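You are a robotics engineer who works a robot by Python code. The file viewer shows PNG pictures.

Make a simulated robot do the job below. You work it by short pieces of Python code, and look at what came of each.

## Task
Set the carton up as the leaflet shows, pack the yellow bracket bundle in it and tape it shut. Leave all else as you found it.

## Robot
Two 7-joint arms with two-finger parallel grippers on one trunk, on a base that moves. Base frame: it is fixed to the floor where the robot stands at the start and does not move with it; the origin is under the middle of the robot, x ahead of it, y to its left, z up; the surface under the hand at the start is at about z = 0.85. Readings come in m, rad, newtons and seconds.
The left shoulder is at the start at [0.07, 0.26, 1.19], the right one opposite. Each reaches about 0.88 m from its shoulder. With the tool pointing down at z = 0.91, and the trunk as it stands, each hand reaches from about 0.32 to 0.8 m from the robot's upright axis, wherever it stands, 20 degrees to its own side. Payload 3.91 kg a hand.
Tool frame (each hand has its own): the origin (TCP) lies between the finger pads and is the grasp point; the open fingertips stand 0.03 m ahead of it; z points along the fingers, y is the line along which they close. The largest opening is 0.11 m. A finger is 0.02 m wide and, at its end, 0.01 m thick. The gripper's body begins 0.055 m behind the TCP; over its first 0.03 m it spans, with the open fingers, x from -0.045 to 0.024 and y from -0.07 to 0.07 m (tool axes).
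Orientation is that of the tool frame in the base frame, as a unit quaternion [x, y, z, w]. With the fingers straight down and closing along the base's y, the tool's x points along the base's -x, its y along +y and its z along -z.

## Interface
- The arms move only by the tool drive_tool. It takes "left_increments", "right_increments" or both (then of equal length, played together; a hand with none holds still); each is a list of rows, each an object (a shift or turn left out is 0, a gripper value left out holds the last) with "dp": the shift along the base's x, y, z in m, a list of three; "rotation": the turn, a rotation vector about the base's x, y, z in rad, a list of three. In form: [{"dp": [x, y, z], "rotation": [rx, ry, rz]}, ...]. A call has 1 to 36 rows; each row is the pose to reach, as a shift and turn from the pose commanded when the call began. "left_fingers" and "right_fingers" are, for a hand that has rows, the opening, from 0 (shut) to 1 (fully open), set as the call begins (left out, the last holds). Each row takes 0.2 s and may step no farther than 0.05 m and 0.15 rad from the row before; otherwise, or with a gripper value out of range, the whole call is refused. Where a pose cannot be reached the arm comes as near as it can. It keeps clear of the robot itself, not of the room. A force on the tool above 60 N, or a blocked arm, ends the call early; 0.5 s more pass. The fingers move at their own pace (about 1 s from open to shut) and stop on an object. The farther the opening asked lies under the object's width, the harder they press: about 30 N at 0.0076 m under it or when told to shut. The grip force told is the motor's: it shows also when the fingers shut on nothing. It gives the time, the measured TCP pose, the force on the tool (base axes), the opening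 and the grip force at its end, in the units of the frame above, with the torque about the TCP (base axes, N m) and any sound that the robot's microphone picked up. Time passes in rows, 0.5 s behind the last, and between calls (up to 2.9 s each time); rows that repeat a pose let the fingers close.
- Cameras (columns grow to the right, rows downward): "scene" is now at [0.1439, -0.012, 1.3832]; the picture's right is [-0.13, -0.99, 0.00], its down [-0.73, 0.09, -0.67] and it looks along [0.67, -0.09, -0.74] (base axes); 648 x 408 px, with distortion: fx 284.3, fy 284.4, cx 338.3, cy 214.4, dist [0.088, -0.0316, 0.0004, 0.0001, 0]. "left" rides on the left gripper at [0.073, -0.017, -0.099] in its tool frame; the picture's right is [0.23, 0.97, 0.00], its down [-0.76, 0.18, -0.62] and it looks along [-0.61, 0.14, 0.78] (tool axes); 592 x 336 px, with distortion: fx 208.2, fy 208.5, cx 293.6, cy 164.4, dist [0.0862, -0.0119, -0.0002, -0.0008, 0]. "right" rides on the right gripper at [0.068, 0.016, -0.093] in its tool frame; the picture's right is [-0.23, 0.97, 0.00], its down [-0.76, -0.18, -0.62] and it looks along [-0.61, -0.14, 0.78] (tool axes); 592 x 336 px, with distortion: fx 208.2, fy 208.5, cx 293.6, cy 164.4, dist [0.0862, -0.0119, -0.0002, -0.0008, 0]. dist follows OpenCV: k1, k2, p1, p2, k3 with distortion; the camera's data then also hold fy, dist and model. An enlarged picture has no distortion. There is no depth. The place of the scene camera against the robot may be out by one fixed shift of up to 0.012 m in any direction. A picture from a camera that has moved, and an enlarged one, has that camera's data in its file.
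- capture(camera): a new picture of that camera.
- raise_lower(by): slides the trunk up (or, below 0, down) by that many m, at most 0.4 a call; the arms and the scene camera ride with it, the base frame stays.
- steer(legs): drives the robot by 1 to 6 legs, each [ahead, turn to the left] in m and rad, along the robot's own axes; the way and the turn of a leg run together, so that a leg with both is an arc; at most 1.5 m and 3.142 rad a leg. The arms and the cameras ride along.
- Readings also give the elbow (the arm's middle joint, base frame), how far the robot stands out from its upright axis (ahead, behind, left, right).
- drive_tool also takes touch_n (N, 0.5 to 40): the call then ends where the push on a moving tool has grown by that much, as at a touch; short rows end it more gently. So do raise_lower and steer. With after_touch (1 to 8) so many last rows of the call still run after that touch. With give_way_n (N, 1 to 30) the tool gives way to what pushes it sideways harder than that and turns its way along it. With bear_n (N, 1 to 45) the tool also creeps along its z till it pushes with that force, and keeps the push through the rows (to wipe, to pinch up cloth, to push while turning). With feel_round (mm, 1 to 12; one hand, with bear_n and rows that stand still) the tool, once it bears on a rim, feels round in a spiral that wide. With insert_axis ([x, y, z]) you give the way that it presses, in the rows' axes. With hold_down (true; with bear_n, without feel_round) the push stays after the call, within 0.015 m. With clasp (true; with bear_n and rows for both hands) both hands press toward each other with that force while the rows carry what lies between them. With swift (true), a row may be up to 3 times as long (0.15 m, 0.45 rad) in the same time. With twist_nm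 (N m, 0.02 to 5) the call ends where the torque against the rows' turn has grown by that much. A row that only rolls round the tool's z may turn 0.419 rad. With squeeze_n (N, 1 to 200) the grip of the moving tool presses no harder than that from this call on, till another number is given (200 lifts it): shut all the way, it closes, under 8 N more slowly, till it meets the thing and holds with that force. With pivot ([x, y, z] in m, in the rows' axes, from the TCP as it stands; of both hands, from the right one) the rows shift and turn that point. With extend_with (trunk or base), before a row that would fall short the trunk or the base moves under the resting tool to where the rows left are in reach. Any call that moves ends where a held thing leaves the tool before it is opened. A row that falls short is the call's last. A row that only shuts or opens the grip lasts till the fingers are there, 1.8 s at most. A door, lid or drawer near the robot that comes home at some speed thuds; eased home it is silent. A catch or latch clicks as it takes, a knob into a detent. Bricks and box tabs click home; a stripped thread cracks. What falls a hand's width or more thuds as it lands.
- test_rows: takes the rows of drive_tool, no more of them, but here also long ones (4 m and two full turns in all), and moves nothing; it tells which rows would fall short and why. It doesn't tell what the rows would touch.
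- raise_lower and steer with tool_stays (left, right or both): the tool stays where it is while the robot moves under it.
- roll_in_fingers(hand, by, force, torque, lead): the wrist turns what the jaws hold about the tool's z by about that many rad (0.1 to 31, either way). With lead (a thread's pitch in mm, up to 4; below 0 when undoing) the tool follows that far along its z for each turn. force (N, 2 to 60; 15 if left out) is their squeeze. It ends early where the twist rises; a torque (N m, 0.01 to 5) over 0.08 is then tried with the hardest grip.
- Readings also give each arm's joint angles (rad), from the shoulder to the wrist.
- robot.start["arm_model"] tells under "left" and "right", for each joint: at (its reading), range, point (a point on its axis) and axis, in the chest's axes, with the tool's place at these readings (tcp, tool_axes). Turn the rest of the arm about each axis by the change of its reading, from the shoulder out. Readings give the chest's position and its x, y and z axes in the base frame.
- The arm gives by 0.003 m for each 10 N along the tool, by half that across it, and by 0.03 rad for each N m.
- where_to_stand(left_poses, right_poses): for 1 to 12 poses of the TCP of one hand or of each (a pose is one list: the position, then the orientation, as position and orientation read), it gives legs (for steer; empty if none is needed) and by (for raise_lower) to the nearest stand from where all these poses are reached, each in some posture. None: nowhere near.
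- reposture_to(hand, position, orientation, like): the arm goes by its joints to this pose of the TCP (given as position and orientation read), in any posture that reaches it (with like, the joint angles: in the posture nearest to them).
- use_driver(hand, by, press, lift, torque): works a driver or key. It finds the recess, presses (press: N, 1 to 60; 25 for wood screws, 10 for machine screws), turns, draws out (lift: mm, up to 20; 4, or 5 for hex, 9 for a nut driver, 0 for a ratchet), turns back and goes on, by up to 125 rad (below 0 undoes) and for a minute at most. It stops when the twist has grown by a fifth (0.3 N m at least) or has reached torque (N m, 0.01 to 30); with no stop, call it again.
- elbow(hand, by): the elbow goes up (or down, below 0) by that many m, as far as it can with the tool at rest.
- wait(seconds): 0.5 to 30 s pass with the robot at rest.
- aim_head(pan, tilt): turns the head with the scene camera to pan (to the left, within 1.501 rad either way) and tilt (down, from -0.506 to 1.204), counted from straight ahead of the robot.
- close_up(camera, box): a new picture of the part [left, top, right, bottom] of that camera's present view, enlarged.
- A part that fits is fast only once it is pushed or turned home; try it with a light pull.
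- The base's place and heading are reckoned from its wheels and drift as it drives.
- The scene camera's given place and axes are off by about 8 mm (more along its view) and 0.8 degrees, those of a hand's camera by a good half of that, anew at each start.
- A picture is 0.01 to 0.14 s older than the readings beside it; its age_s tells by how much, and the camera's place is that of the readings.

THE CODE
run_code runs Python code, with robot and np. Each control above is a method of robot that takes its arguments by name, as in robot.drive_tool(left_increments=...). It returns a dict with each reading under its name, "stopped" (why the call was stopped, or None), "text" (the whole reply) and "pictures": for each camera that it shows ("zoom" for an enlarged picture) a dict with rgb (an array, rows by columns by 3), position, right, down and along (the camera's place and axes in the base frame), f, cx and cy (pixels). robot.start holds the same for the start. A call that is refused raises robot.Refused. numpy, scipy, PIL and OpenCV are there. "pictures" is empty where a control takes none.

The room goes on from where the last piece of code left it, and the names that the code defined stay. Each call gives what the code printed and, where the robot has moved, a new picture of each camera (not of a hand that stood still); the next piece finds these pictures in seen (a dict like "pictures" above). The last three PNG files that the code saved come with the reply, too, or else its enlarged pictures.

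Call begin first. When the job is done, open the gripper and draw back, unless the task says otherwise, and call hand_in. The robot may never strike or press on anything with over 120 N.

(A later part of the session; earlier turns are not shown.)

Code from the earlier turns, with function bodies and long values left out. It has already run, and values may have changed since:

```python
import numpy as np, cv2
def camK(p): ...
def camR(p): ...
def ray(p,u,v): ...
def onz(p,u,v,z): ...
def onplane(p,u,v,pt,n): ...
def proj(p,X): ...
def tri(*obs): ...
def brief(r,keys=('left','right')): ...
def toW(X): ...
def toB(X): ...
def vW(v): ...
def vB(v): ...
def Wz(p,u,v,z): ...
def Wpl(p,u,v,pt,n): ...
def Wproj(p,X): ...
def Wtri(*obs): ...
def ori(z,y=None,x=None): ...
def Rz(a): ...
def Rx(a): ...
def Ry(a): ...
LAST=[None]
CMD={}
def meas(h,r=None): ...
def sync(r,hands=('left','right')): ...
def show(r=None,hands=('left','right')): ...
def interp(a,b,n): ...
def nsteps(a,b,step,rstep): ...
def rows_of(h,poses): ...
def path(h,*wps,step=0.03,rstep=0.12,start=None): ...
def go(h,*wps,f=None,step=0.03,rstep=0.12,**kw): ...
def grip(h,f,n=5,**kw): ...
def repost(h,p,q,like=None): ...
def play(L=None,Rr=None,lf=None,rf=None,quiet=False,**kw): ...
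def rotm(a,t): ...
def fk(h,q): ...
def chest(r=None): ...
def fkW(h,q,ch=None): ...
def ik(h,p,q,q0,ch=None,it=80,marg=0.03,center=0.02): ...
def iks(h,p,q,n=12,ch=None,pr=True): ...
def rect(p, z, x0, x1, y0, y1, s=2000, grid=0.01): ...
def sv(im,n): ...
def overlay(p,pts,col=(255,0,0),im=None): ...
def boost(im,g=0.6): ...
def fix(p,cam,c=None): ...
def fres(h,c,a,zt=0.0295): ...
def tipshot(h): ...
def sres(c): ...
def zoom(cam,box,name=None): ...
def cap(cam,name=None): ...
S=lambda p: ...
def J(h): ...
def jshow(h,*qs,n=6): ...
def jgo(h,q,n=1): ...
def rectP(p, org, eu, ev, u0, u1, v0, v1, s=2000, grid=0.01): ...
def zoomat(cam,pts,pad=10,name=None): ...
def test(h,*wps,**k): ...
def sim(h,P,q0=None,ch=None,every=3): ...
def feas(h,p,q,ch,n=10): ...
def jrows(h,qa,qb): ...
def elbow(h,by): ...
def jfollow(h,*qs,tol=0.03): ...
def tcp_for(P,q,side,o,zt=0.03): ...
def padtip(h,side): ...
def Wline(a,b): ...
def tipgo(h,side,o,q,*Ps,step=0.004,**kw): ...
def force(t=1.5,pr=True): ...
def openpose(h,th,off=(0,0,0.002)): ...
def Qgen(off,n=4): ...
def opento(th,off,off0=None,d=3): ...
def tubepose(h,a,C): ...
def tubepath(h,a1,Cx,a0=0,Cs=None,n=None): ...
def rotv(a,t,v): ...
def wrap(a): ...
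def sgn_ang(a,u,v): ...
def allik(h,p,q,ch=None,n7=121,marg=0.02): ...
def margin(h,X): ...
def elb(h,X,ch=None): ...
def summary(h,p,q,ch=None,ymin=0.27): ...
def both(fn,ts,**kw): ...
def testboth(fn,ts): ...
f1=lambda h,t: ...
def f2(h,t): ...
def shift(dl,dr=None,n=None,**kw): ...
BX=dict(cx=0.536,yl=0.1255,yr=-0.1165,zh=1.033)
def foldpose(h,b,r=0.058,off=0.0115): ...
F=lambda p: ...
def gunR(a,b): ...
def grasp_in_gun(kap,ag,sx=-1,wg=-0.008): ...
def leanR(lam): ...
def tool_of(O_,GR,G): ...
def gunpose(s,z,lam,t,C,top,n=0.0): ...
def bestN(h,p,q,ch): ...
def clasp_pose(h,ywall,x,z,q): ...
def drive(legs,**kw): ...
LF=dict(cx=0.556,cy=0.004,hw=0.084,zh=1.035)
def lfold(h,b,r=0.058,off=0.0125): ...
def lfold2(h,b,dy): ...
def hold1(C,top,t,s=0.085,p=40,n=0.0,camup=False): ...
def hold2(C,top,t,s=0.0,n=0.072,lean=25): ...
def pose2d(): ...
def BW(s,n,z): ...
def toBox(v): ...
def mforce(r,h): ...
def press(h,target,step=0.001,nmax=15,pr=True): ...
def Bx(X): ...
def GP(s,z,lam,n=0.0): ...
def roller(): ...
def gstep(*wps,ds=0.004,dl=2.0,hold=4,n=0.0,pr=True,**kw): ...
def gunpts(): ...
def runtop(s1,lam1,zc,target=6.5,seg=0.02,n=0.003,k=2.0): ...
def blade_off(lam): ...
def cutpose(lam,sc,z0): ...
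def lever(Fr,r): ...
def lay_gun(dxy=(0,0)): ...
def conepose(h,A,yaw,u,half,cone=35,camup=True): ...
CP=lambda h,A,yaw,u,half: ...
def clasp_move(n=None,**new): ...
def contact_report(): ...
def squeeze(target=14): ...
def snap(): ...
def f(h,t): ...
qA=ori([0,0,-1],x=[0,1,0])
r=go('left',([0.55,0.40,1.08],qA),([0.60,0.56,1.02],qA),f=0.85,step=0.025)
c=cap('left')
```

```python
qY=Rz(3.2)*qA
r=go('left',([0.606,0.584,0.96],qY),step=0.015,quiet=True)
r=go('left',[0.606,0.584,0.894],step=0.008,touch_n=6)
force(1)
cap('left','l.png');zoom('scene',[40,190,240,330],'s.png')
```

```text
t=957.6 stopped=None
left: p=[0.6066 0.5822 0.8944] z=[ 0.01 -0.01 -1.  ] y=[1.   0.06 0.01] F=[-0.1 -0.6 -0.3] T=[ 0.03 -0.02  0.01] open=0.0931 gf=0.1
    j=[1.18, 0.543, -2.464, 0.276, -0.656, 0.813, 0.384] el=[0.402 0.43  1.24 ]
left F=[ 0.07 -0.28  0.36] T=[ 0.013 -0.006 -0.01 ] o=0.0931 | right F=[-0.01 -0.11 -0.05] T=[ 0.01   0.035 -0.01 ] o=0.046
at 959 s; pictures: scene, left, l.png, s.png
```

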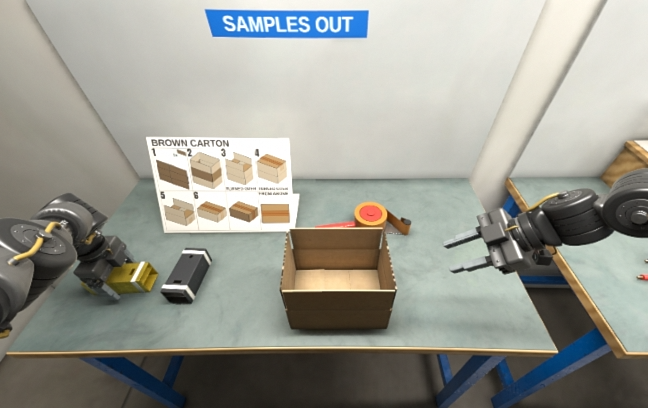

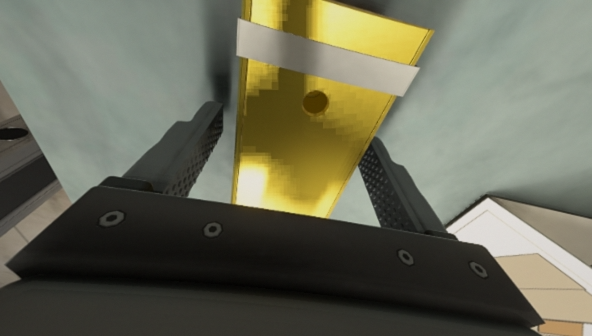

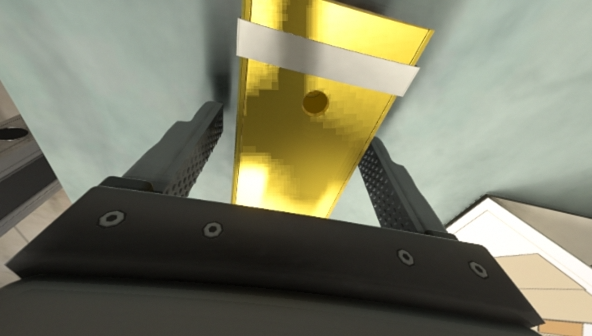

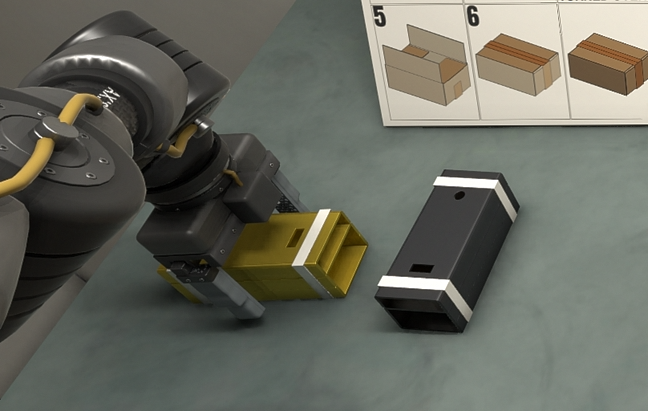

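```python
r=grip('left',0.0,8)
force(1)
r=go('left',CMD['left'][0]+[0,0,0.03],step=0.006)
force(1)
zoom('scene',[40,190,240,330],'s.png')
```

```text
t=960.8 stopped=None
left: p=[0.6067 0.5822 0.8943] z=[ 0.   -0.01 -1.  ] y=[1.   0.06 0.  ] F=[-2.9 -0.3  0.2] T=[-0.05  0.34 -0.06] open=0.0595 gf=30.1
    j=[1.176, 0.539, -2.484, 0.269, -0.639, 0.829, 0.401] el=[0.402 0.43  1.241]
left F=[-0.64 -0.28  1.08] T=[0.083 0.1   0.   ] o=0.0595 | right F=[-0.2   0.08 -0.12] T=[ 0.013 -0.006  0.02 ] o=0.046
t=963.1 stopped=None
left: p=[0.6065 0.5839 0.9236] z=[-0.   -0.01 -1.  ] y=[ 1.    0.06 -0.  ] F=[-0.  -0.5 -9.4] T=[-0.    0.01 -0.01] open=0.0595 gf=29.8
    j=[1.264, 0.597, -2.297, 0.37, -0.864, 0.672, 0.194] el=[0.408 0.445 1.272]
left F=[ 0.11 -0.19 -8.86] T=[-0.013  0.006 -0.01 ] o=0.0595 | right F=[ 0.12  0.12 -0.07] T=[ 0.031 -0.064 -0.01 ] o=0.046
at 964 s; pictures: scene, left, s.png
```

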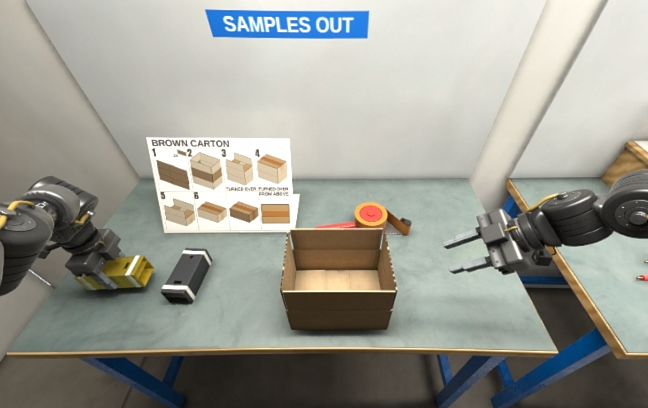

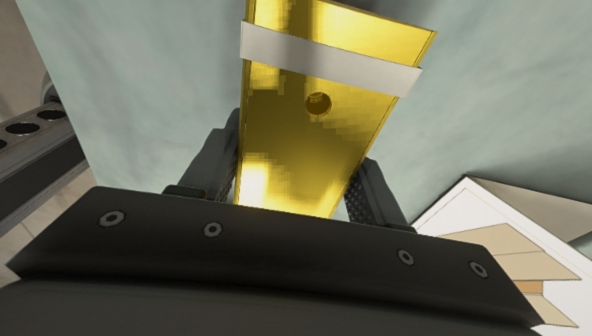

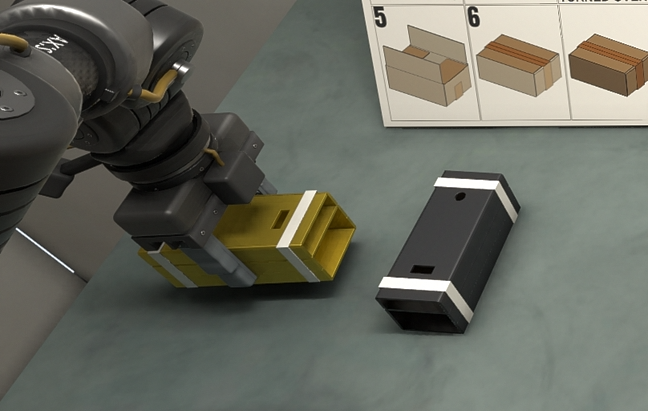

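```python
qIn=Rz(0.7)*qA
wps=[([0.60,0.57,1.0],qY),([0.57,0.42,1.10],qIn),([0.563,-0.004,1.105],qIn)]
r=test('left',*wps,([0.563,-0.004,0.9],qIn))
if 'short' not in r['text']:
    r=go('left',*wps,step=0.018)
    force(1)
    zoom('scene',[220,130,460,350],'s.png')
    c=cap('left');sv(boost(rect(c,1.035,0.44,0.70,-0.16,0.16,s=2500)),'a.png')
```

```text
11 rows: every row is in reach
t=973.7 stopped=None
left: p=[ 0.564  -0.0052  1.105 ] z=[-0. -0. -1.] y=[ 1.    0.01 -0.  ] F=[ 0.3  0.9 -8.6] T=[-0.   -0.03  0.  ] open=0.0595 gf=29.9
    j=[1.726, -0.038, -1.932, 1.408, -1.229, 0.211, 1.475] el=[0.476 0.206 1.441]
left F=[-0.01  0.1  -8.64] T=[-0.032  0.    -0.02 ] o=0.0595 | right F=[0.12 0.27 0.13] T=[-0.032 -0.031  0.   ] o=0.046
at 975 s; pictures: scene, left, s.png, a.png
```

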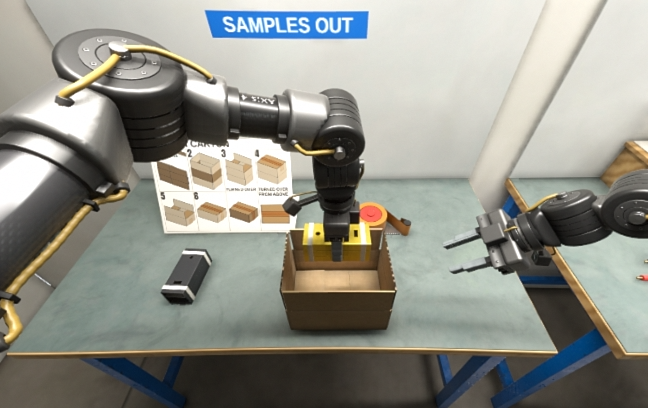

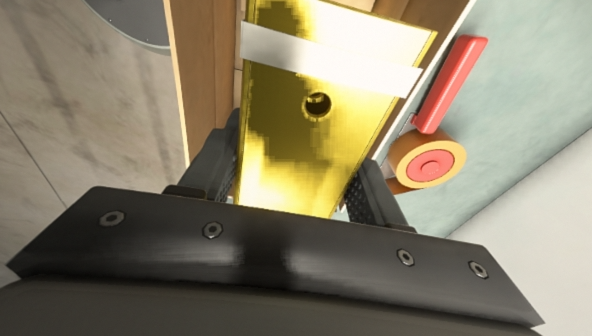

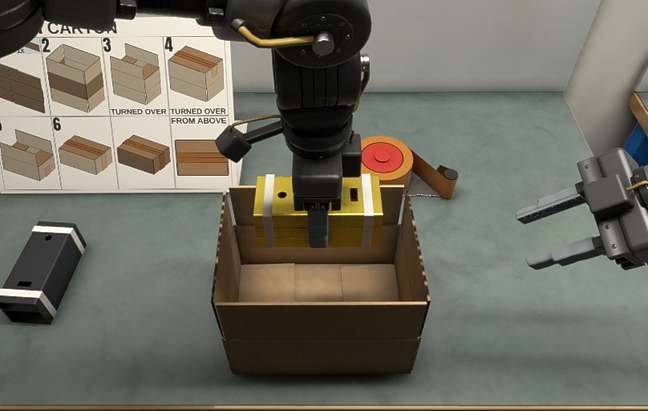

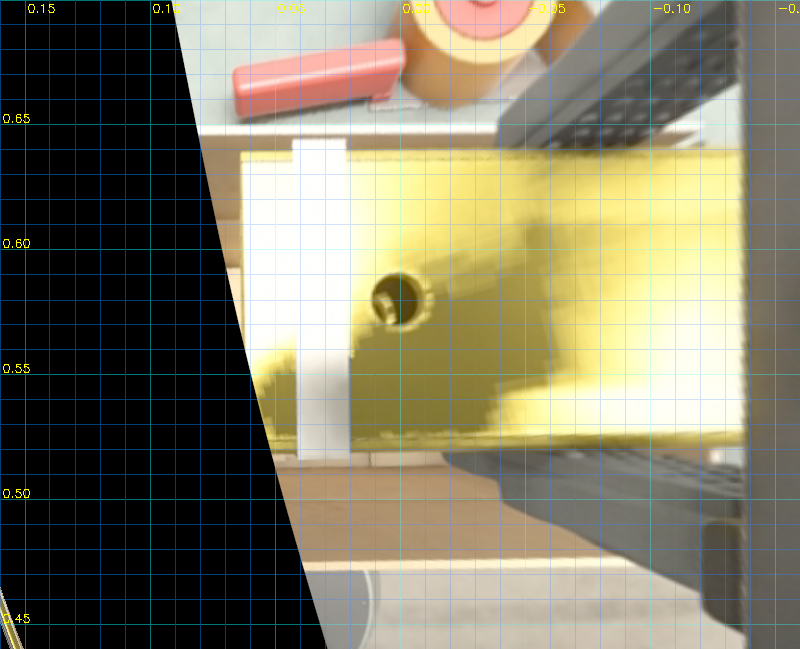

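```python
r=go('left',[0.561,-0.004,1.06],step=0.01,quiet=True)
r=go('left',[0.561,-0.004,0.915],step=0.005,touch_n=2.5)
force(1)
zoom('scene',[220,150,460,350],'s.png')
```

```text
t=982.3 stopped=None
left: p=[ 0.5612 -0.0051  0.9153] z=[-0. -0. -1.] y=[ 1.    0.01 -0.  ] F=[ 0.3 -0.  -8.1] T=[0.   0.   0.01] open=0.0595 gf=29.9
    j=[1.37, -0.14, -2.133, 1.065, -1.005, 0.07, 1.3] el=[0.461 0.173 1.306]
left F=[ 0.06 -0.02 -8.73] T=[ 0.    0.   -0.04] o=0.0595 | right F=[ 0.17 -0.08 -0.2 ] T=[ 0.013 -0.006  0.01 ] o=0.046
at 983 s; pictures: scene, left, s.png
```

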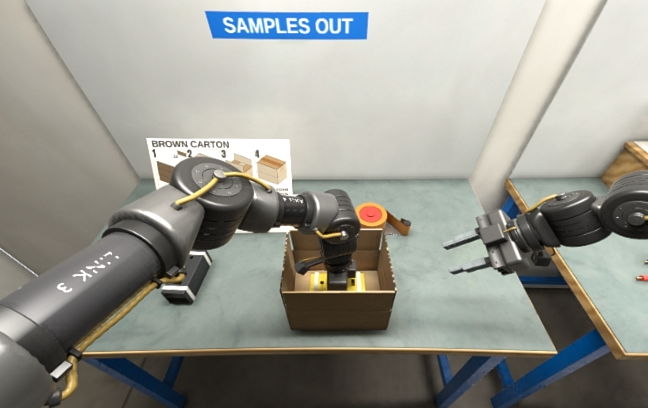

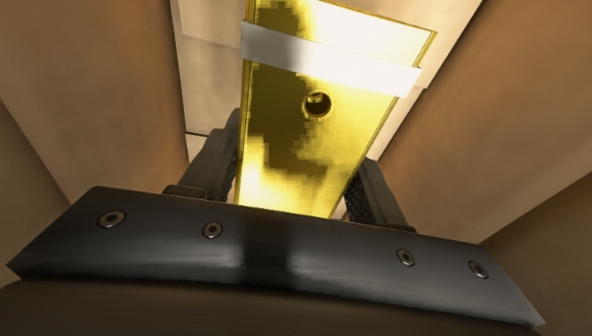

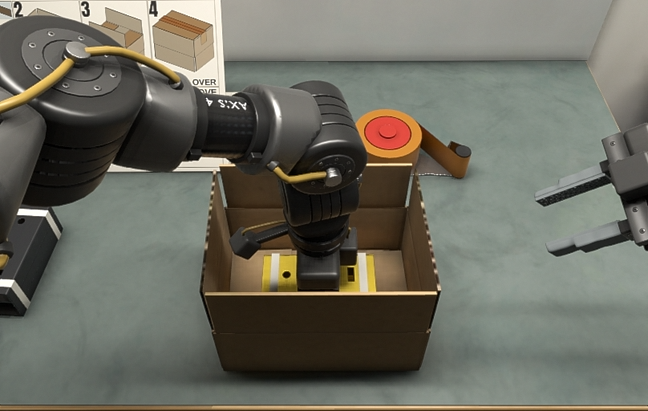

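```python
go('left',[0.561,-0.004,0.908],step=0.003,quiet=True)
for k in range(12):
    o=force(0.8,False);print(np.round(meas('left')[0],4),np.round(o['left'][0],1))
    if o['left'][0][2]>-0.8: break
    go('left',CMD['left'][0]+[0,0,-0.0015],quiet=True)
ZSET=meas('left')[0][2]
if o['left'][0][2]>-0.8:
    grip('left',0.68,5)
    r=go('left',CMD['left'][0]+[0,0,0.08],step=0.008,touch_n=3)
    if not r['bad']:
        r=go('left',[0.561,-0.004,1.11],step=0.015)
    force(1)
    c=cap('left');sv(boost(rect(c,0.917,0.44,0.70,-0.16,0.16,s=2500)),'a.png')
    zoom('scene',[220,150,460,350],'s.png')
```

```text
[ 0.5612 -0.0049  0.9084] [ 0.4  0.1 -8.7]
[ 0.5599 -0.0066  0.9069] [ 0.1 -0.5 -9.1]
[ 0.5618 -0.0047  0.9061] [-0.2  0.2 -8.7]
[ 0.5612 -0.0049  0.9045] [ 0.   0.1 -8.7]
[ 0.5613 -0.0051  0.9025] [ 0.  -0.3 -8.8]
[ 0.561  -0.0045  0.9022] [ 0.4  0.1 -6.7]
[ 0.5608 -0.0045  0.9021] [ 1.2  0.8 -2.5]
[ 0.561  -0.0048  0.9008] [1.9 0.8 0.5]
t=996.8 stopped=None
left: p=[ 0.5599 -0.0044  0.9022] z=[-0. -0. -1.] y=[ 1.    0.01 -0.  ] F=[-0.   1.4 -0.1] T=[ 0.    0.   -0.02] open=0.0746 gf=0.1
    j=[1.339, -0.15, -2.143, 1.016, -0.991, 0.072, 1.274] el=[0.46  0.168 1.295]
t=1000.4 stopped=None
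left: p=[ 0.5616 -0.0046  0.9773] z=[ 0. -0. -1.] y=[1.   0.01 0.  ] F=[-0.2 -0.7  0.8] T=[-0.04 -0.01  0.03] open=0.0746 gf=0.0
    j=[1.477, -0.086, -2.035, 1.22, -1.107, 0.065, 1.361] el=[0.475 0.19  1.348]
t=1002.8 stopped=None
left: p=[ 0.5614 -0.0044  1.1095] z=[-0. -0. -1.] y=[ 1.    0.01 -0.  ] F=[-0.8  0.3  0.7] T=[-0.01  0.01 -0.01] open=0.0746 gf=0.0
    j=[1.756, -0.042, -1.965, 1.426, -1.194, 0.241, 1.497] el=[0.471 0.207 1.451]
left F=[ 0.02 -0.12 -0.11] T=[-0.013  0.006  0.02 ] o=0.0746 | right F=[ 0.08 -0.01 -0.1 ] T=[ 0.032  0.063 -0.03 ] o=0.046
at 1004 s; pictures: scene, left, a.png, s.png
```

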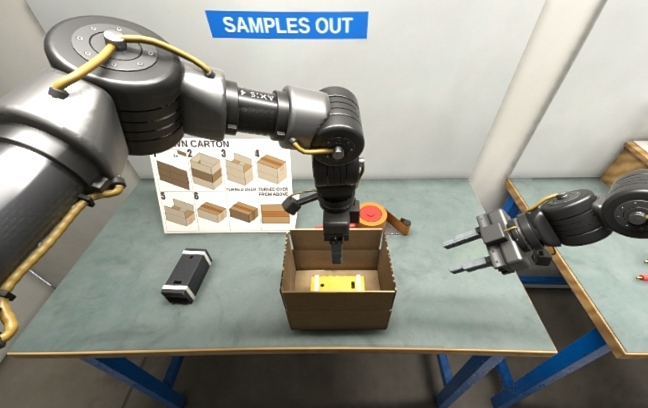

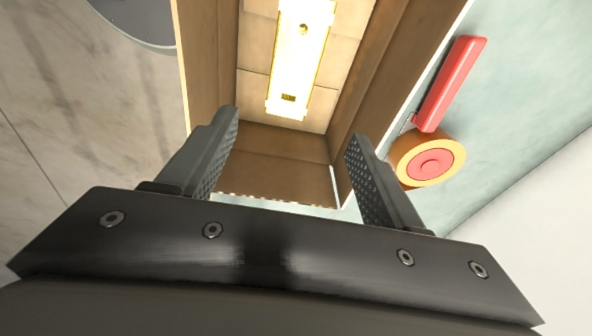

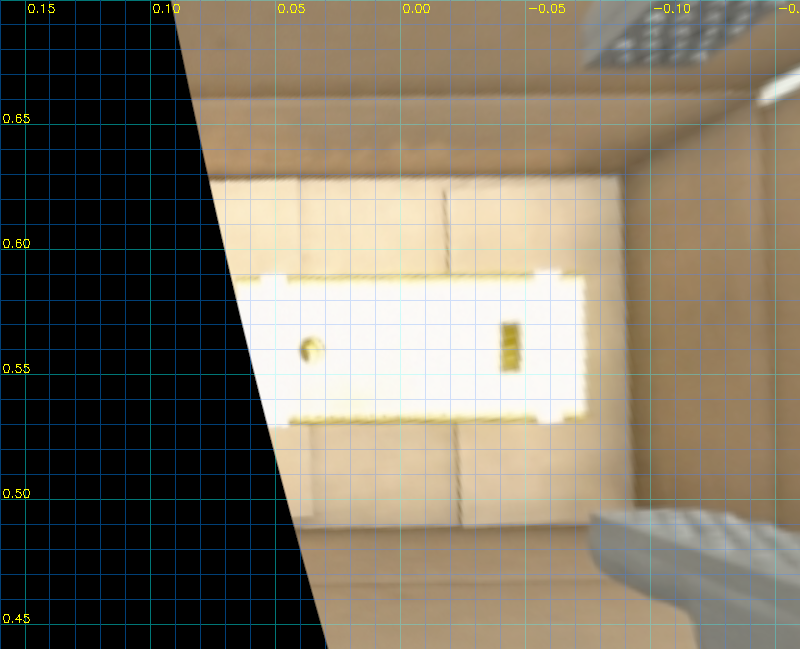

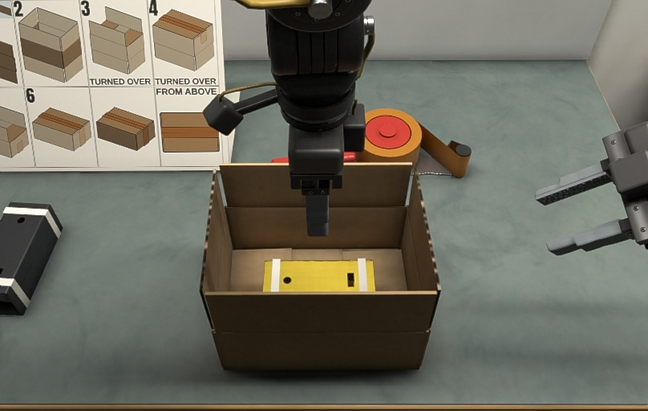

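```python
for n in ('qFL','qFR','qKL2','qKR2'):
    q=globals()[n];print(n,'x',np.round(q.apply([1,0,0]),2),'y',np.round(q.apply([0,1,0]),2),'z',np.round(q.apply([0,0,1]),2))
BX.update(cx=0.561,yl=0.1170,yr=-0.1255,zh=0.950)
LF.update(cx=0.561,cy=-0.004,hw=0.084,zh=0.952)
print(chest()[0])
c0,C0=chest()
for dz in (0,-0.08):
    ch=(c0+[0,0,dz],C0)
    for h in ('left','right'):
        for b in (-10,45,112): print(dz,h,'S',b,summary(h,*foldpose(h,b),ch))
        for b in (-10,45,90): print(dz,h,'L',b,summary(h,*lfold(h,b),ch))
```

```text
qFL x [-0.    0.94 -0.34] y [ 1.  0. -0.] z [-0.   -0.34 -0.94]
qFR x [-0.   -0.94 -0.34] y [-1.  0.  0.] z [-0.    0.34 -0.94]
qKL2 x [-0.    0.84 -0.54] y [ 1.  0. -0.] z [ 0.   -0.54 -0.84]
qKR2 x [-0.   -0.84 -0.54] y [-1.  0.  0.] z [ 0.    0.54 -0.84]
[ 0.0294 -0.007   1.3935]
0 left S -10  N: ez[-0.13,0.06] best m=0.60 ez=-0.02 j=[ 1.5  0.5 -1.9  1.7 -0.9  0.1  1.1]
0 left S 45  N: ez[-0.14,0.05] best m=0.58 ez=-0.02 j=[ 1.6  0.4 -2.   1.7 -0.8  0.1  1.2]
0 left S 112  N: ez[-0.19,0.00] best m=0.63 ez=-0.08 j=[ 1.4  0.3 -1.9  1.5 -0.8 -0.   1.1] F: ez[-0.33,-0.32] best m=0.10 ez=-0.33 j=[ 0.4 -0.3 -0.   1.6  0.2 -1.9 -1.6]
0 left L -10  N: ez[-0.20,-0.00] best m=0.55 ez=-0.06 j=[ 1.4  0.1 -1.8  1.  -0.8  0.4  0.9] F: ez[-0.21,-0.20] best m=0.11 ez=-0.20 j=[ 0.9 -0.3  0.6  0.7 -1.2 -1.6 -0.4]
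0 left L 45  N: ez[-0.19,0.02] best m=0.68 ez=-0.06 j=[ 1.4  0.3 -1.8  1.3 -0.7  0.2  1.1] F: ez[-0.27,-0.26] best m=0.05 ez=-0.26 j=[ 0.6 -0.4 -0.1  1.2  1.1 -2.  -2.3]
0 left L 90  N: ez[-0.23,-0.01] best m=0.71 ez=-0.10 j=[ 1.3  0.3 -1.8  1.4 -0.7  0.1  1. ] F: ez[-0.29,-0.27] best m=0.06 ez=-0.28 j=[ 0.6 -0.3 -0.2  1.2  1.3 -1.9 -2.5]
0 right S -10  N: ez[-0.12,0.06] best m=0.60 ez=-0.02 j=[ 1.6  0.5 -2.   1.7 -0.9  0.1  1.1]
0 right S 45  N: ez[-0.13,0.06] best m=0.56 ez=-0.03 j=[ 1.5  0.4 -1.9  1.6 -0.9  0.1  1.2]
0 right S 112  N: ez[-0.19,0.00] best m=0.63 ez=-0.07 j=[ 1.4  0.3 -1.9  1.5 -0.8  0.   1.1] F: ez[-0.32,-0.31] best m=0.11 ez=-0.32 j=[ 0.4 -0.3 -0.1  1.5  0.4 -1.9 -1.7]
0 right L -10  N: ez[-0.20,0.05] best m=0.55 ez=-0.08 j=[ 1.4  0.4 -1.8  2.  -0.7 -0.2  1.4]
0 right L 45  N: ez[-0.22,0.04] best m=0.68 ez=-0.09 j=[ 1.3  0.4 -1.7  1.7 -0.8 -0.1  1.2]
0 right L 90  N: ez[-0.25,-0.00] best m=0.74 ez=-0.10 j=[ 1.3  0.3 -1.8  1.6 -0.7 -0.   1.1] F: ez[-0.32,-0.32] best m=0.05 ez=-0.32 j=[ 0.4 -0.3 -0.2  1.5  0.9 -2.  -2.1]
-0.08 left S -10  N: ez[-0.04,0.13] best m=0.50 ez=0.03 j=[ 1.7  0.6 -1.9  1.8 -1.   0.2  1.2]
-0.08 left S 45  N: ez[-0.06,0.12] best m=0.56 ez=0.04 j=[ 1.7  0.4 -1.9  1.8 -0.9  0.2  1.3]
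-0.08 left S 112  N: ez[-0.11,0.08] best m=0.59 ez=-0.01 j=[ 1.6  0.4 -1.9  1.7 -0.9  0.1  1.3]
-0.08 left L -10  N: ez[-0.09,0.07] best m=0.59 ez=-0.00 j=[ 1.6  0.2 -1.9  1.1 -0.8  0.4  1.1] F: ez[-0.20,-0.20] best m=0.02 ez=-0.20 j=[ 0.9 -0.4  0.   1.1  0.9 -2.  -2.1]
-0.08 left L 45  N: ez[-0.12,0.09] best m=0.70 ez=0.00 j=[ 1.6  0.3 -1.9  1.5 -0.7  0.3  1.2]
-0.08 left L 90  N: ez[-0.15,0.07] best m=0.68 ez=-0.04 j=[ 1.5  0.3 -1.8  1.5 -0.8  0.1  1.2]
-0.08 right S -10  N: ez[-0.06,0.13] best m=0.53 ez=0.04 j=[ 1.7  0.5 -1.9  1.7 -0.9  0.2  1.2]
-0.08 right S 45  N: ez[-0.04,0.12] best m=0.59 ez=0.04 j=[ 1.7  0.4 -2.   1.7 -0.9  0.2  1.3]
-0.08 right S 112  N: ez[-0.13,0.07] best m=0.60 ez=-0.01 j=[ 1.6  0.3 -2.   1.6 -0.8  0.1  1.3]
-0.08 right L -10  N: ez[-0.07,0.10] best m=0.44 ez=-0.01 j=[ 1.6  0.4 -1.8  2.1 -0.8 -0.1  1.6]
-0.08 right L 45  N: ez[-0.12,0.10] best m=0.64 ez=-0.01 j=[ 1.6  0.4 -1.8  1.9 -0.8 -0.   1.4]
-0.08 right L 90  N: ez[-0.15,0.07] best m=0.67 ez=-0.05 j=[ 1.5  0.4 -1.8  1.7 -0.8  0.   1.3]
at 1004 s; pictures: none, as the robot has not moved
```

```python
pl,pr_=foldpose('left',-15),foldpose('right',-15)
r=play(L=path('left',(pl[0]+[0,0.01,0.08],pl[1]),step=0.02),Rr=path('right',(pr_[0]+[0,-0.01,0.08],pr_[1]),step=0.02),lf=0.0,rf=0.0)
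r=play(L=path('left',pl,step=0.01),Rr=path('right',pr_,step=0.01),touch_n=3)
force(1);zoom('scene',[200,150,480,350],'s.png')
```

```text
t=1006.1 stopped=None
left: p=[0.5578 0.1623 1.1116] z=[ 0.01 -0.34 -0.94] y=[1.   0.   0.01] F=[0.5 0.5 0.4] T=[-0.02 -0.02 -0.02] open=0.0 gf=23.3
    j=[1.7, 0.607, -1.925, 1.796, -0.948, 0.166, 1.215] el=[0.429 0.443 1.429]
right: p=[ 0.5634 -0.171   1.1104] z=[ 0.01  0.34 -0.94] y=[-1.    0.   -0.01] F=[ 0.3  0.2 -0.3] T=[-0.01  0.02  0.02] open=0.0 gf=23.2
    j=[1.73, 0.553, -1.99, 1.761, -0.885, 0.187, 1.23] el=[ 0.431 -0.444  1.44 ]
t=1009.8 stopped=None
left: p=[0.5582 0.1536 1.0308] z=[ 0.01 -0.34 -0.94] y=[1.   0.   0.01] F=[ 0.8 -0.4 -0.3] T=[-0.01  0.01 -0.01] open=0.0 gf=23.9
    j=[1.532, 0.557, -1.95, 1.691, -0.86, 0.068, 1.129] el=[0.438 0.427 1.378]
right: p=[ 0.5646 -0.1601  1.0313] z=[-0.    0.34 -0.94] y=[-1.  0.  0.] F=[ 0.4  0.1 -0.6] T=[-0.01  0.04  0.  ] open=0.0 gf=23.3
    j=[1.564, 0.499, -2.012, 1.648, -0.812, 0.11, 1.148] el=[ 0.445 -0.427  1.383]
left F=[-0.21  0.15  0.15] T=[ 0.013 -0.006  0.01 ] o=0.0 | right F=[0.02 0.05 0.01] T=[-0.025  0.013  0.02 ] o=0.0
at 1011 s; pictures: scene, right, left, s.png
```

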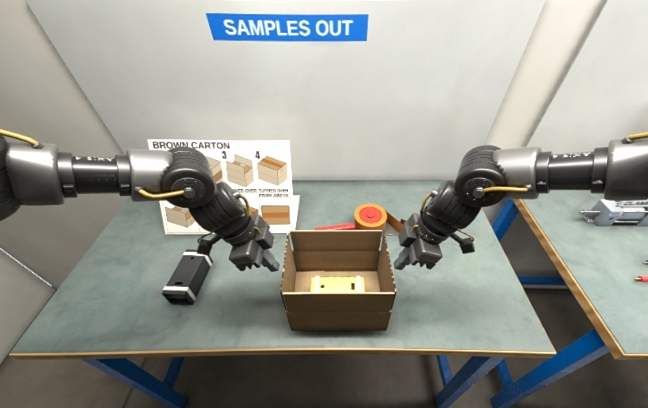

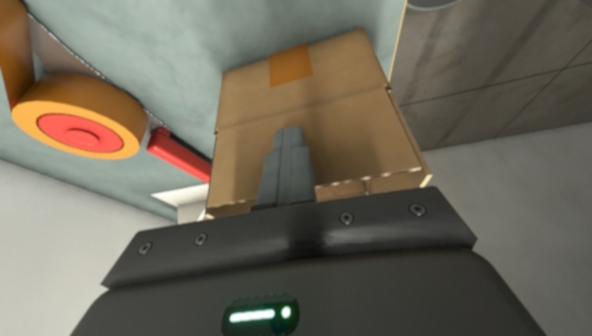

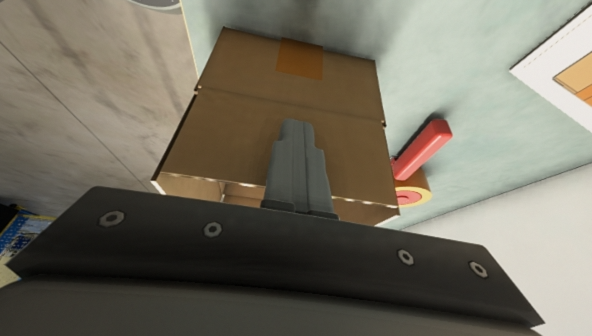

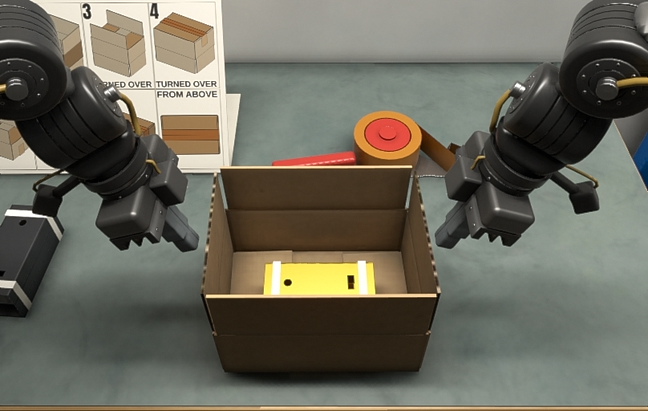

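```python
b0=-15
for b1 in (15,45,75,95):
    r=both(foldpose,np.arange(b0+5,b1+1,5),quiet=True,touch_n=6);b0=b1
    print(b1,r['stopped']);o=force(1)
    if r['bad']: break
zoom('scene',[200,150,480,350],'s.png')
```

```text
15 None
left F=[0.07 2.83 0.42] T=[ 0.044 -0.007 -0.02 ] o=0.0 | right F=[ 0.25 -3.44  0.91] T=[-0.098  0.011 -0.01 ] o=0.0
45 None
left F=[1.78 3.89 1.11] T=[ 0.041 -0.029  0.   ] o=0.0 | right F=[-0.96 -4.2   0.59] T=[-0.069  0.02  -0.02 ] o=0.0
75 None
left F=[1.86 2.34 2.25] T=[ 0.018 -0.057  0.04 ] o=0.0 | right F=[-0.62 -3.12  1.98] T=[-0.028  0.022  0.05 ] o=0.0
95 None
left F=[0.36 1.66 3.83] T=[0.019 0.006 0.04 ] o=0.0 | right F=[ 0.05 -2.71  3.66] T=[-0.054  0.004 -0.03 ] o=0.0
at 1021 s; pictures: scene, right, left, s.png
```

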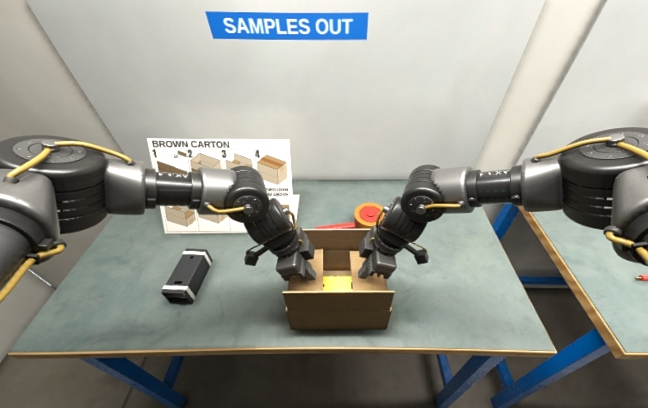

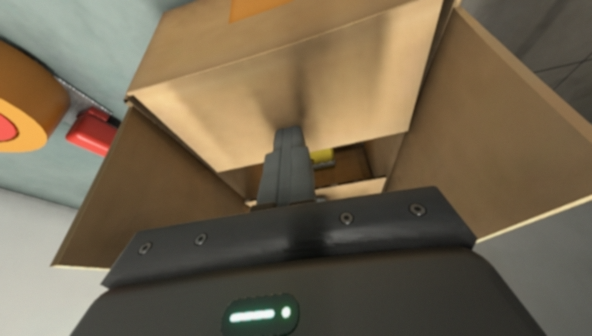

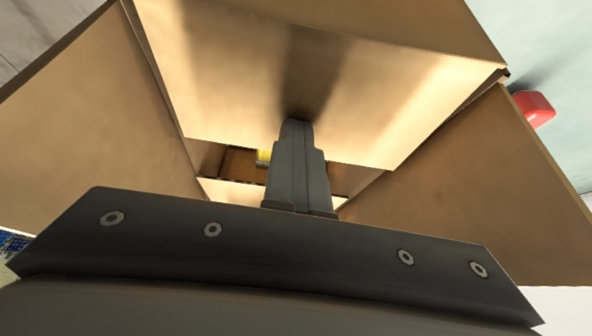

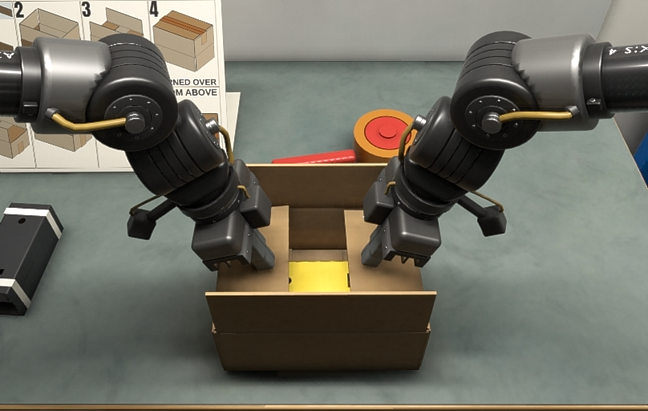

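```python
for b1 in (102,107,111,114,117,120):
    r=both(foldpose,np.linspace(b0,b1,4)[1:],quiet=True);b0=b1
    print(b1,r['stopped']);o=force(1)
    if r['bad'] or max(o['left'][0][2],o['right'][0][2])>6.5: break
force(12)
zoom('scene',[200,150,480,350],'s.png')
```

```text
102 None
left F=[-0.01  1.66  3.54] T=[ 0.067  0.021 -0.02 ] o=0.0 | right F=[-0.85 -1.5   3.46] T=[-0.05   0.026  0.04 ] o=0.0
107 None
left F=[1.91 0.37 3.41] T=[ 0.015 -0.048 -0.01 ] o=0.0 | right F=[-0.87 -0.9   3.52] T=[-0.022  0.035  0.01 ] o=0.0
111 None
left F=[0.04 0.27 2.98] T=[-0.012  0.038 -0.03 ] o=0.0 | right F=[-0.35 -0.86  3.28] T=[0.   0.   0.01] o=0.0
114 None
left F=[ 0.18 -0.48  3.16] T=[-0.01  -0.035  0.03 ] o=0.0 | right F=[-0.8  -0.17  2.99] T=[0.026 0.019 0.   ] o=0.0
117 None
left F=[-0.32  0.54  3.06] T=[-0.003  0.01   0.02 ] o=0.0 | right F=[-0.19 -0.59  3.32] T=[-0.019 -0.006  0.01 ] o=0.0
120 None
left F=[ 0.48 -0.3   8.04] T=[-0.019 -0.006  0.   ] o=0.0 | right F=[0.16 1.29 9.24] T=[ 0.041 -0.029 -0.01 ] o=0.0
left F=[ 0.34 -0.34  7.48] T=[-0.037  0.051 -0.03 ] o=0.0 | right F=[0.12 1.49 9.1 ] T=[ 0.057 -0.013  0.   ] o=0.0
at 1045 s; pictures: scene, right, left, s.png
```

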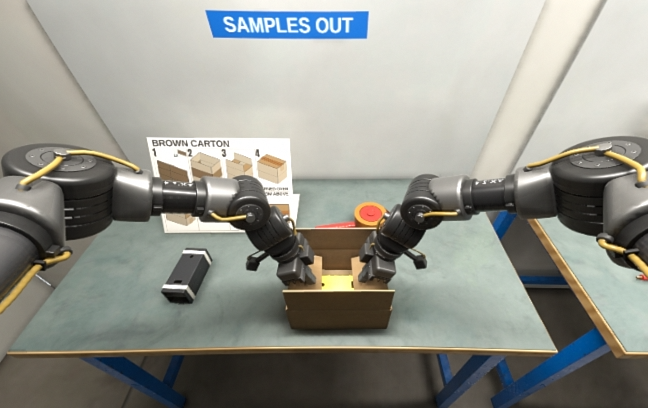

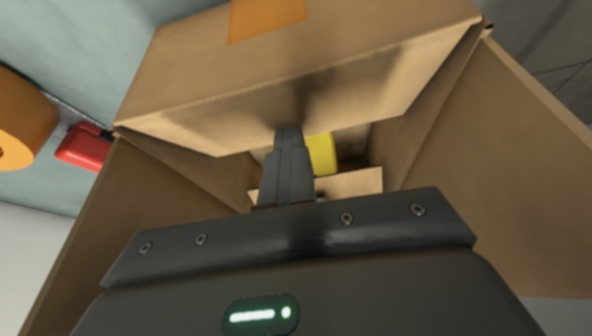

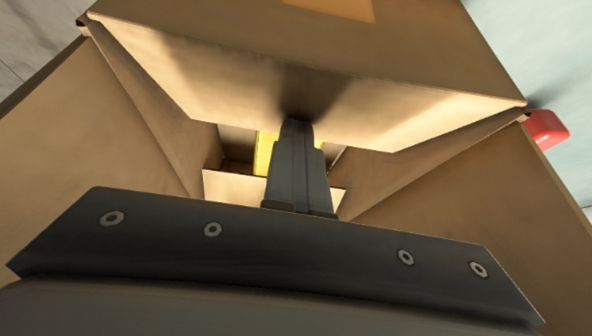

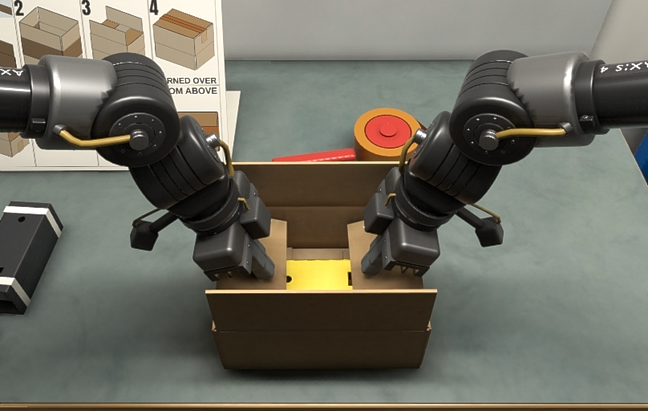

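```python
r=both(foldpose,np.linspace(120,85,9)[1:],quiet=True);force(1)
r=shift(np.array([0,0.01,0.04]),np.array([0,-0.01,0.04]),n=6,quiet=True)
r=shift(np.array([0,0.06,0.07]),np.array([0,-0.06,0.07]),n=8)
force(1)
c=zoom('scene',[250,200,430,350],'s.png')
sv(np.hstack([rect(c,1.035,0.44,0.70,-0.16,0.16,s=2000),rect(c,0.952,0.44,0.70,-0.16,0.16,s=2000)]),'a.png')
```

```text
left F=[-0.28  0.06 -0.01] T=[0.032 0.031 0.   ] o=0.0 | right F=[ 0.09 -0.03 -0.07] T=[ 0.035 -0.01   0.02 ] o=0.0
t=1051.8 stopped=None
left: p=[0.5591 0.1389 1.1049] z=[ 0.01 -0.34 -0.94] y=[1.   0.   0.01] F=[-0.1  0.3  0.1] T=[-0.03  0.01 -0.01] open=0.0 gf=23.4
    j=[1.7, 0.557, -1.901, 1.791, -0.958, 0.159, 1.264] el=[0.443 0.424 1.418]
right: p=[ 0.5638 -0.1484  1.1037] z=[-0.    0.34 -0.94] y=[-1.  0.  0.] F=[-0.2  0.3  0. ] T=[-0.    0.01 -0.02] open=0.0 gf=23.1
    j=[1.738, 0.504, -1.974, 1.752, -0.894, 0.199, 1.278] el=[ 0.44  -0.428  1.43 ]
left F=[0.33 0.09 0.06] T=[ 0.016 -0.016  0.02 ] o=0.0 | right F=[-0.26 -0.02  0.1 ] T=[ 0.     0.032 -0.01 ] o=0.0
at 1053 s; pictures: scene, right, left, s.png, a.png
```

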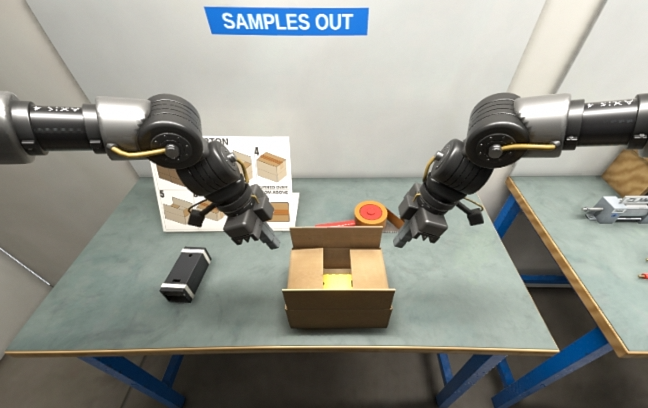

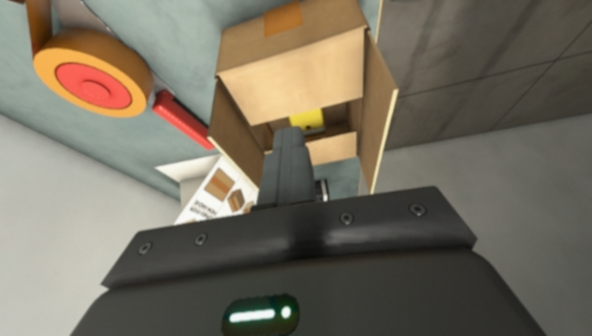

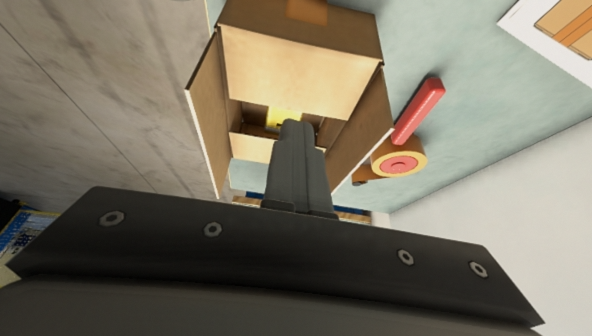

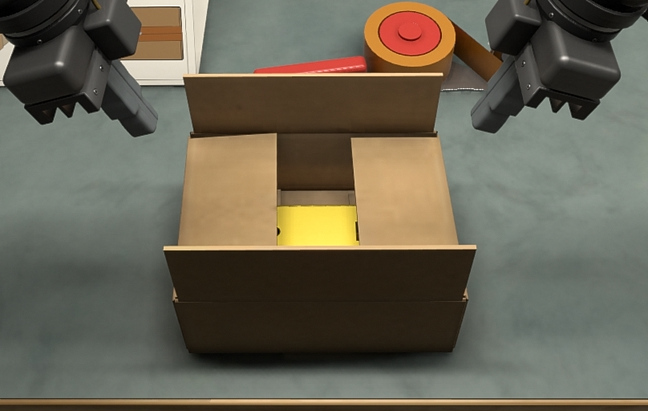

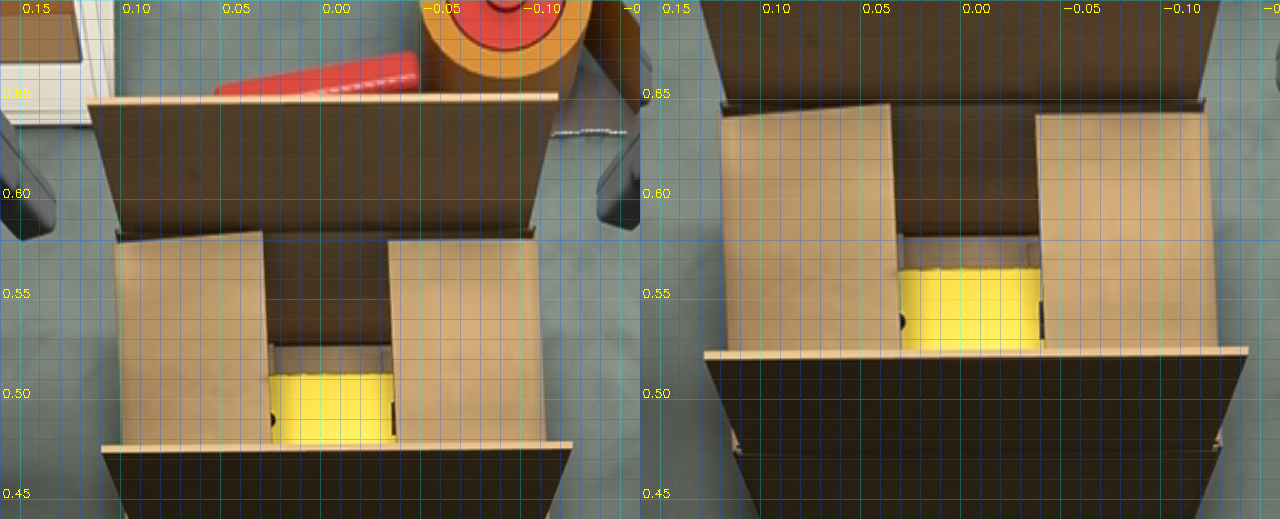

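```python
LF.update(cx=0.5615,cy=-0.004,hw=0.084,zh=0.952)
LFf=lambda h,b:lfold2(h,b,0.009)
pl,pr_=LFf('left',-12),LFf('right',-12)
r=play(L=path('left',(pl[0]+[0,0.06,0.07],pl[1]),(pl[0]+[0,0,0.06],pl[1]),step=0.02),Rr=path('right',(pr_[0]+[0,-0.06,0.07],pr_[1]),(pr_[0]+[0,0,0.06],pr_[1]),step=0.02))
r=play(L=path('left',pl,step=0.01),Rr=path('right',pr_,step=0.01),touch_n=3)
force(1);zoom('scene',[200,150,480,350],'s.png')
```

```text
t=1055.4 stopped=None
left: p=[0.6745 0.0013 1.092 ] z=[ 0.   -0.54 -0.84] y=[1. 0. 0.] F=[-0.7 -0.7  0.6] T=[-0.02 -0.03 -0.01] open=0.0 gf=23.3
    j=[1.538, 0.173, -1.843, 1.065, -0.813, 0.431, 1.052] el=[0.478 0.285 1.373]
right: p=[ 0.4494 -0.0088  1.092 ] z=[ 0.    0.54 -0.84] y=[-1.  0. -0.] F=[ 0.3 -1.3  0.1] T=[ 0.04 -0.02  0.02] open=0.0 gf=23.5
    j=[1.546, 0.372, -1.859, 2.056, -0.738, -0.185, 1.562] el=[ 0.462 -0.38   1.38 ]
t=1058.2 stopped=None
left: p=[0.6744 0.0031 1.0329] z=[ 0.   -0.54 -0.84] y=[1. 0. 0.] F=[-0.9 -0.2 -0.6] T=[ 0.02 -0.05  0.  ] open=0.0 gf=23.8
    j=[1.436, 0.136, -1.874, 0.958, -0.756, 0.428, 0.983] el=[0.475 0.271 1.335]
right: p=[ 0.4513 -0.0093  1.0315] z=[ 0.    0.54 -0.84] y=[-1.  0. -0.] F=[0.  0.5 0.5] T=[-0.03  0.01  0.  ] open=0.0 gf=23.2
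    j=[1.412, 0.363, -1.897, 1.958, -0.677, -0.239, 1.415] el=[ 0.453 -0.379  1.328]
left F=[-0.15  0.08  0.04] T=[-0.016  0.016  0.01 ] o=0.0 | right F=[ 0.1   0.16 -0.14] T=[ 0.016 -0.016  0.   ] o=0.0
at 1059 s; pictures: scene, right, left, s.png
```

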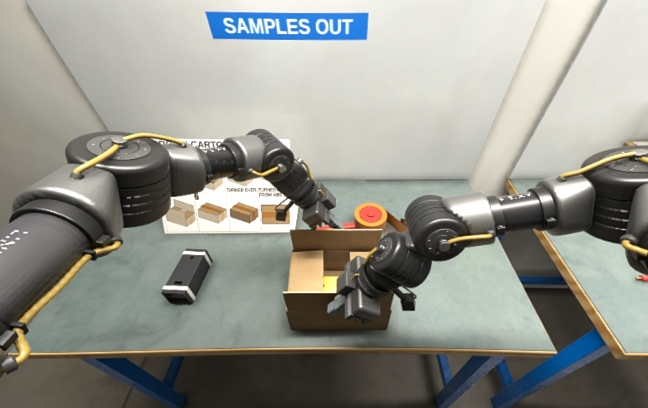

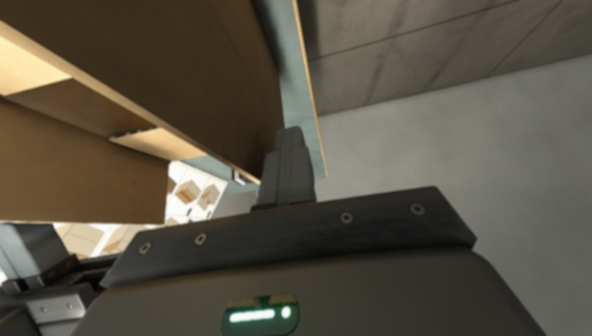

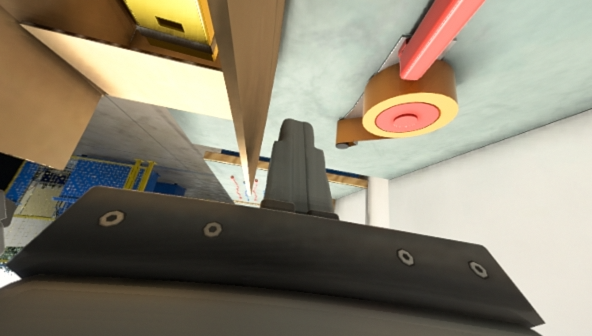

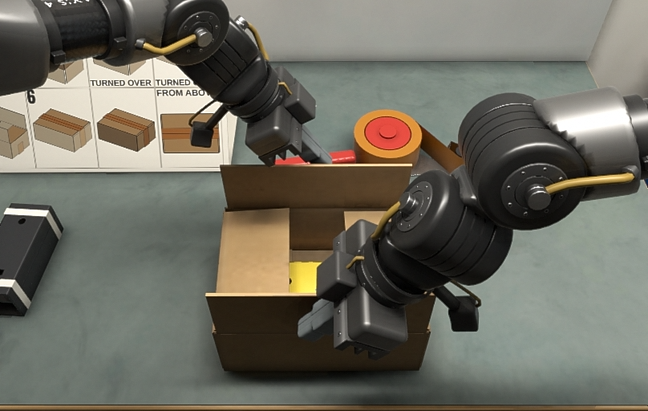

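```python
LFf=lambda h,b:lfold2(h,b,float(np.interp(b,[45,75],[0.009,0.001])))
b0=-12
for b1 in (12,36,60,80):
    r=both(LFf,np.arange(b0+4,b1+1,4),quiet=True,touch_n=7);b0=b1
    print(b1,r['stopped']);o=force(1)
    if r['bad']: break
zoom('scene',[200,150,480,350],'s.png')
```

```text
12 None
left F=[ 3.56  0.25 -0.67] T=[ 0.022 -0.035 -0.03 ] o=0.0 | right F=[-4.42 -0.13 -1.74] T=[-0.002  0.104 -0.04 ] o=0.0
t=1063.5 stopped=stopped in row 5 (left hand): the force on the tool changed by as much as was asked; the commanded pose now lies on the row's line, as far along as the tool got
left: p=[0.6376 0.0028 1.0341] z=[ 0.02 -0.54 -0.84] y=[1.   0.01 0.02] F=[ 6.2 -1.  -1.7] T=[ 0.04 -0.19  0.09] open=0.0 gf=23.5
    j=[1.424, 0.237, -1.812, 1.215, -0.761, 0.25, 1.056] el=[0.473 0.31  1.334]
right: p=[ 0.4857 -0.0092  1.0318] z=[-0.02  0.54 -0.84] y=[-1.   -0.01  0.02] F=[-4.4 -1.3  3.6] T=[0.01 0.09 0.04] open=0.0 gf=23.7
    j=[1.429, 0.351, -1.888, 1.827, -0.681, -0.103, 1.36] el=[ 0.461 -0.377  1.335]
  >> stopped in row 5 (left hand): the force on the tool changed by as much as was asked; the commanded pose now lies on the row's line, as far along as the tool got
36 stopped in row 5 (left hand): the force on the tool changed by as much as was asked; the commanded pose now lies on the row's line, as far along as the tool got
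left F=[ 6.25  0.53 -2.45] T=[ 0.045 -0.206  0.02 ] o=0.0 | right F=[-5.22 -1.08  3.32] T=[0.001 0.126 0.05 ] o=0.0
at 1064 s; pictures: scene, right, left, s.png
```

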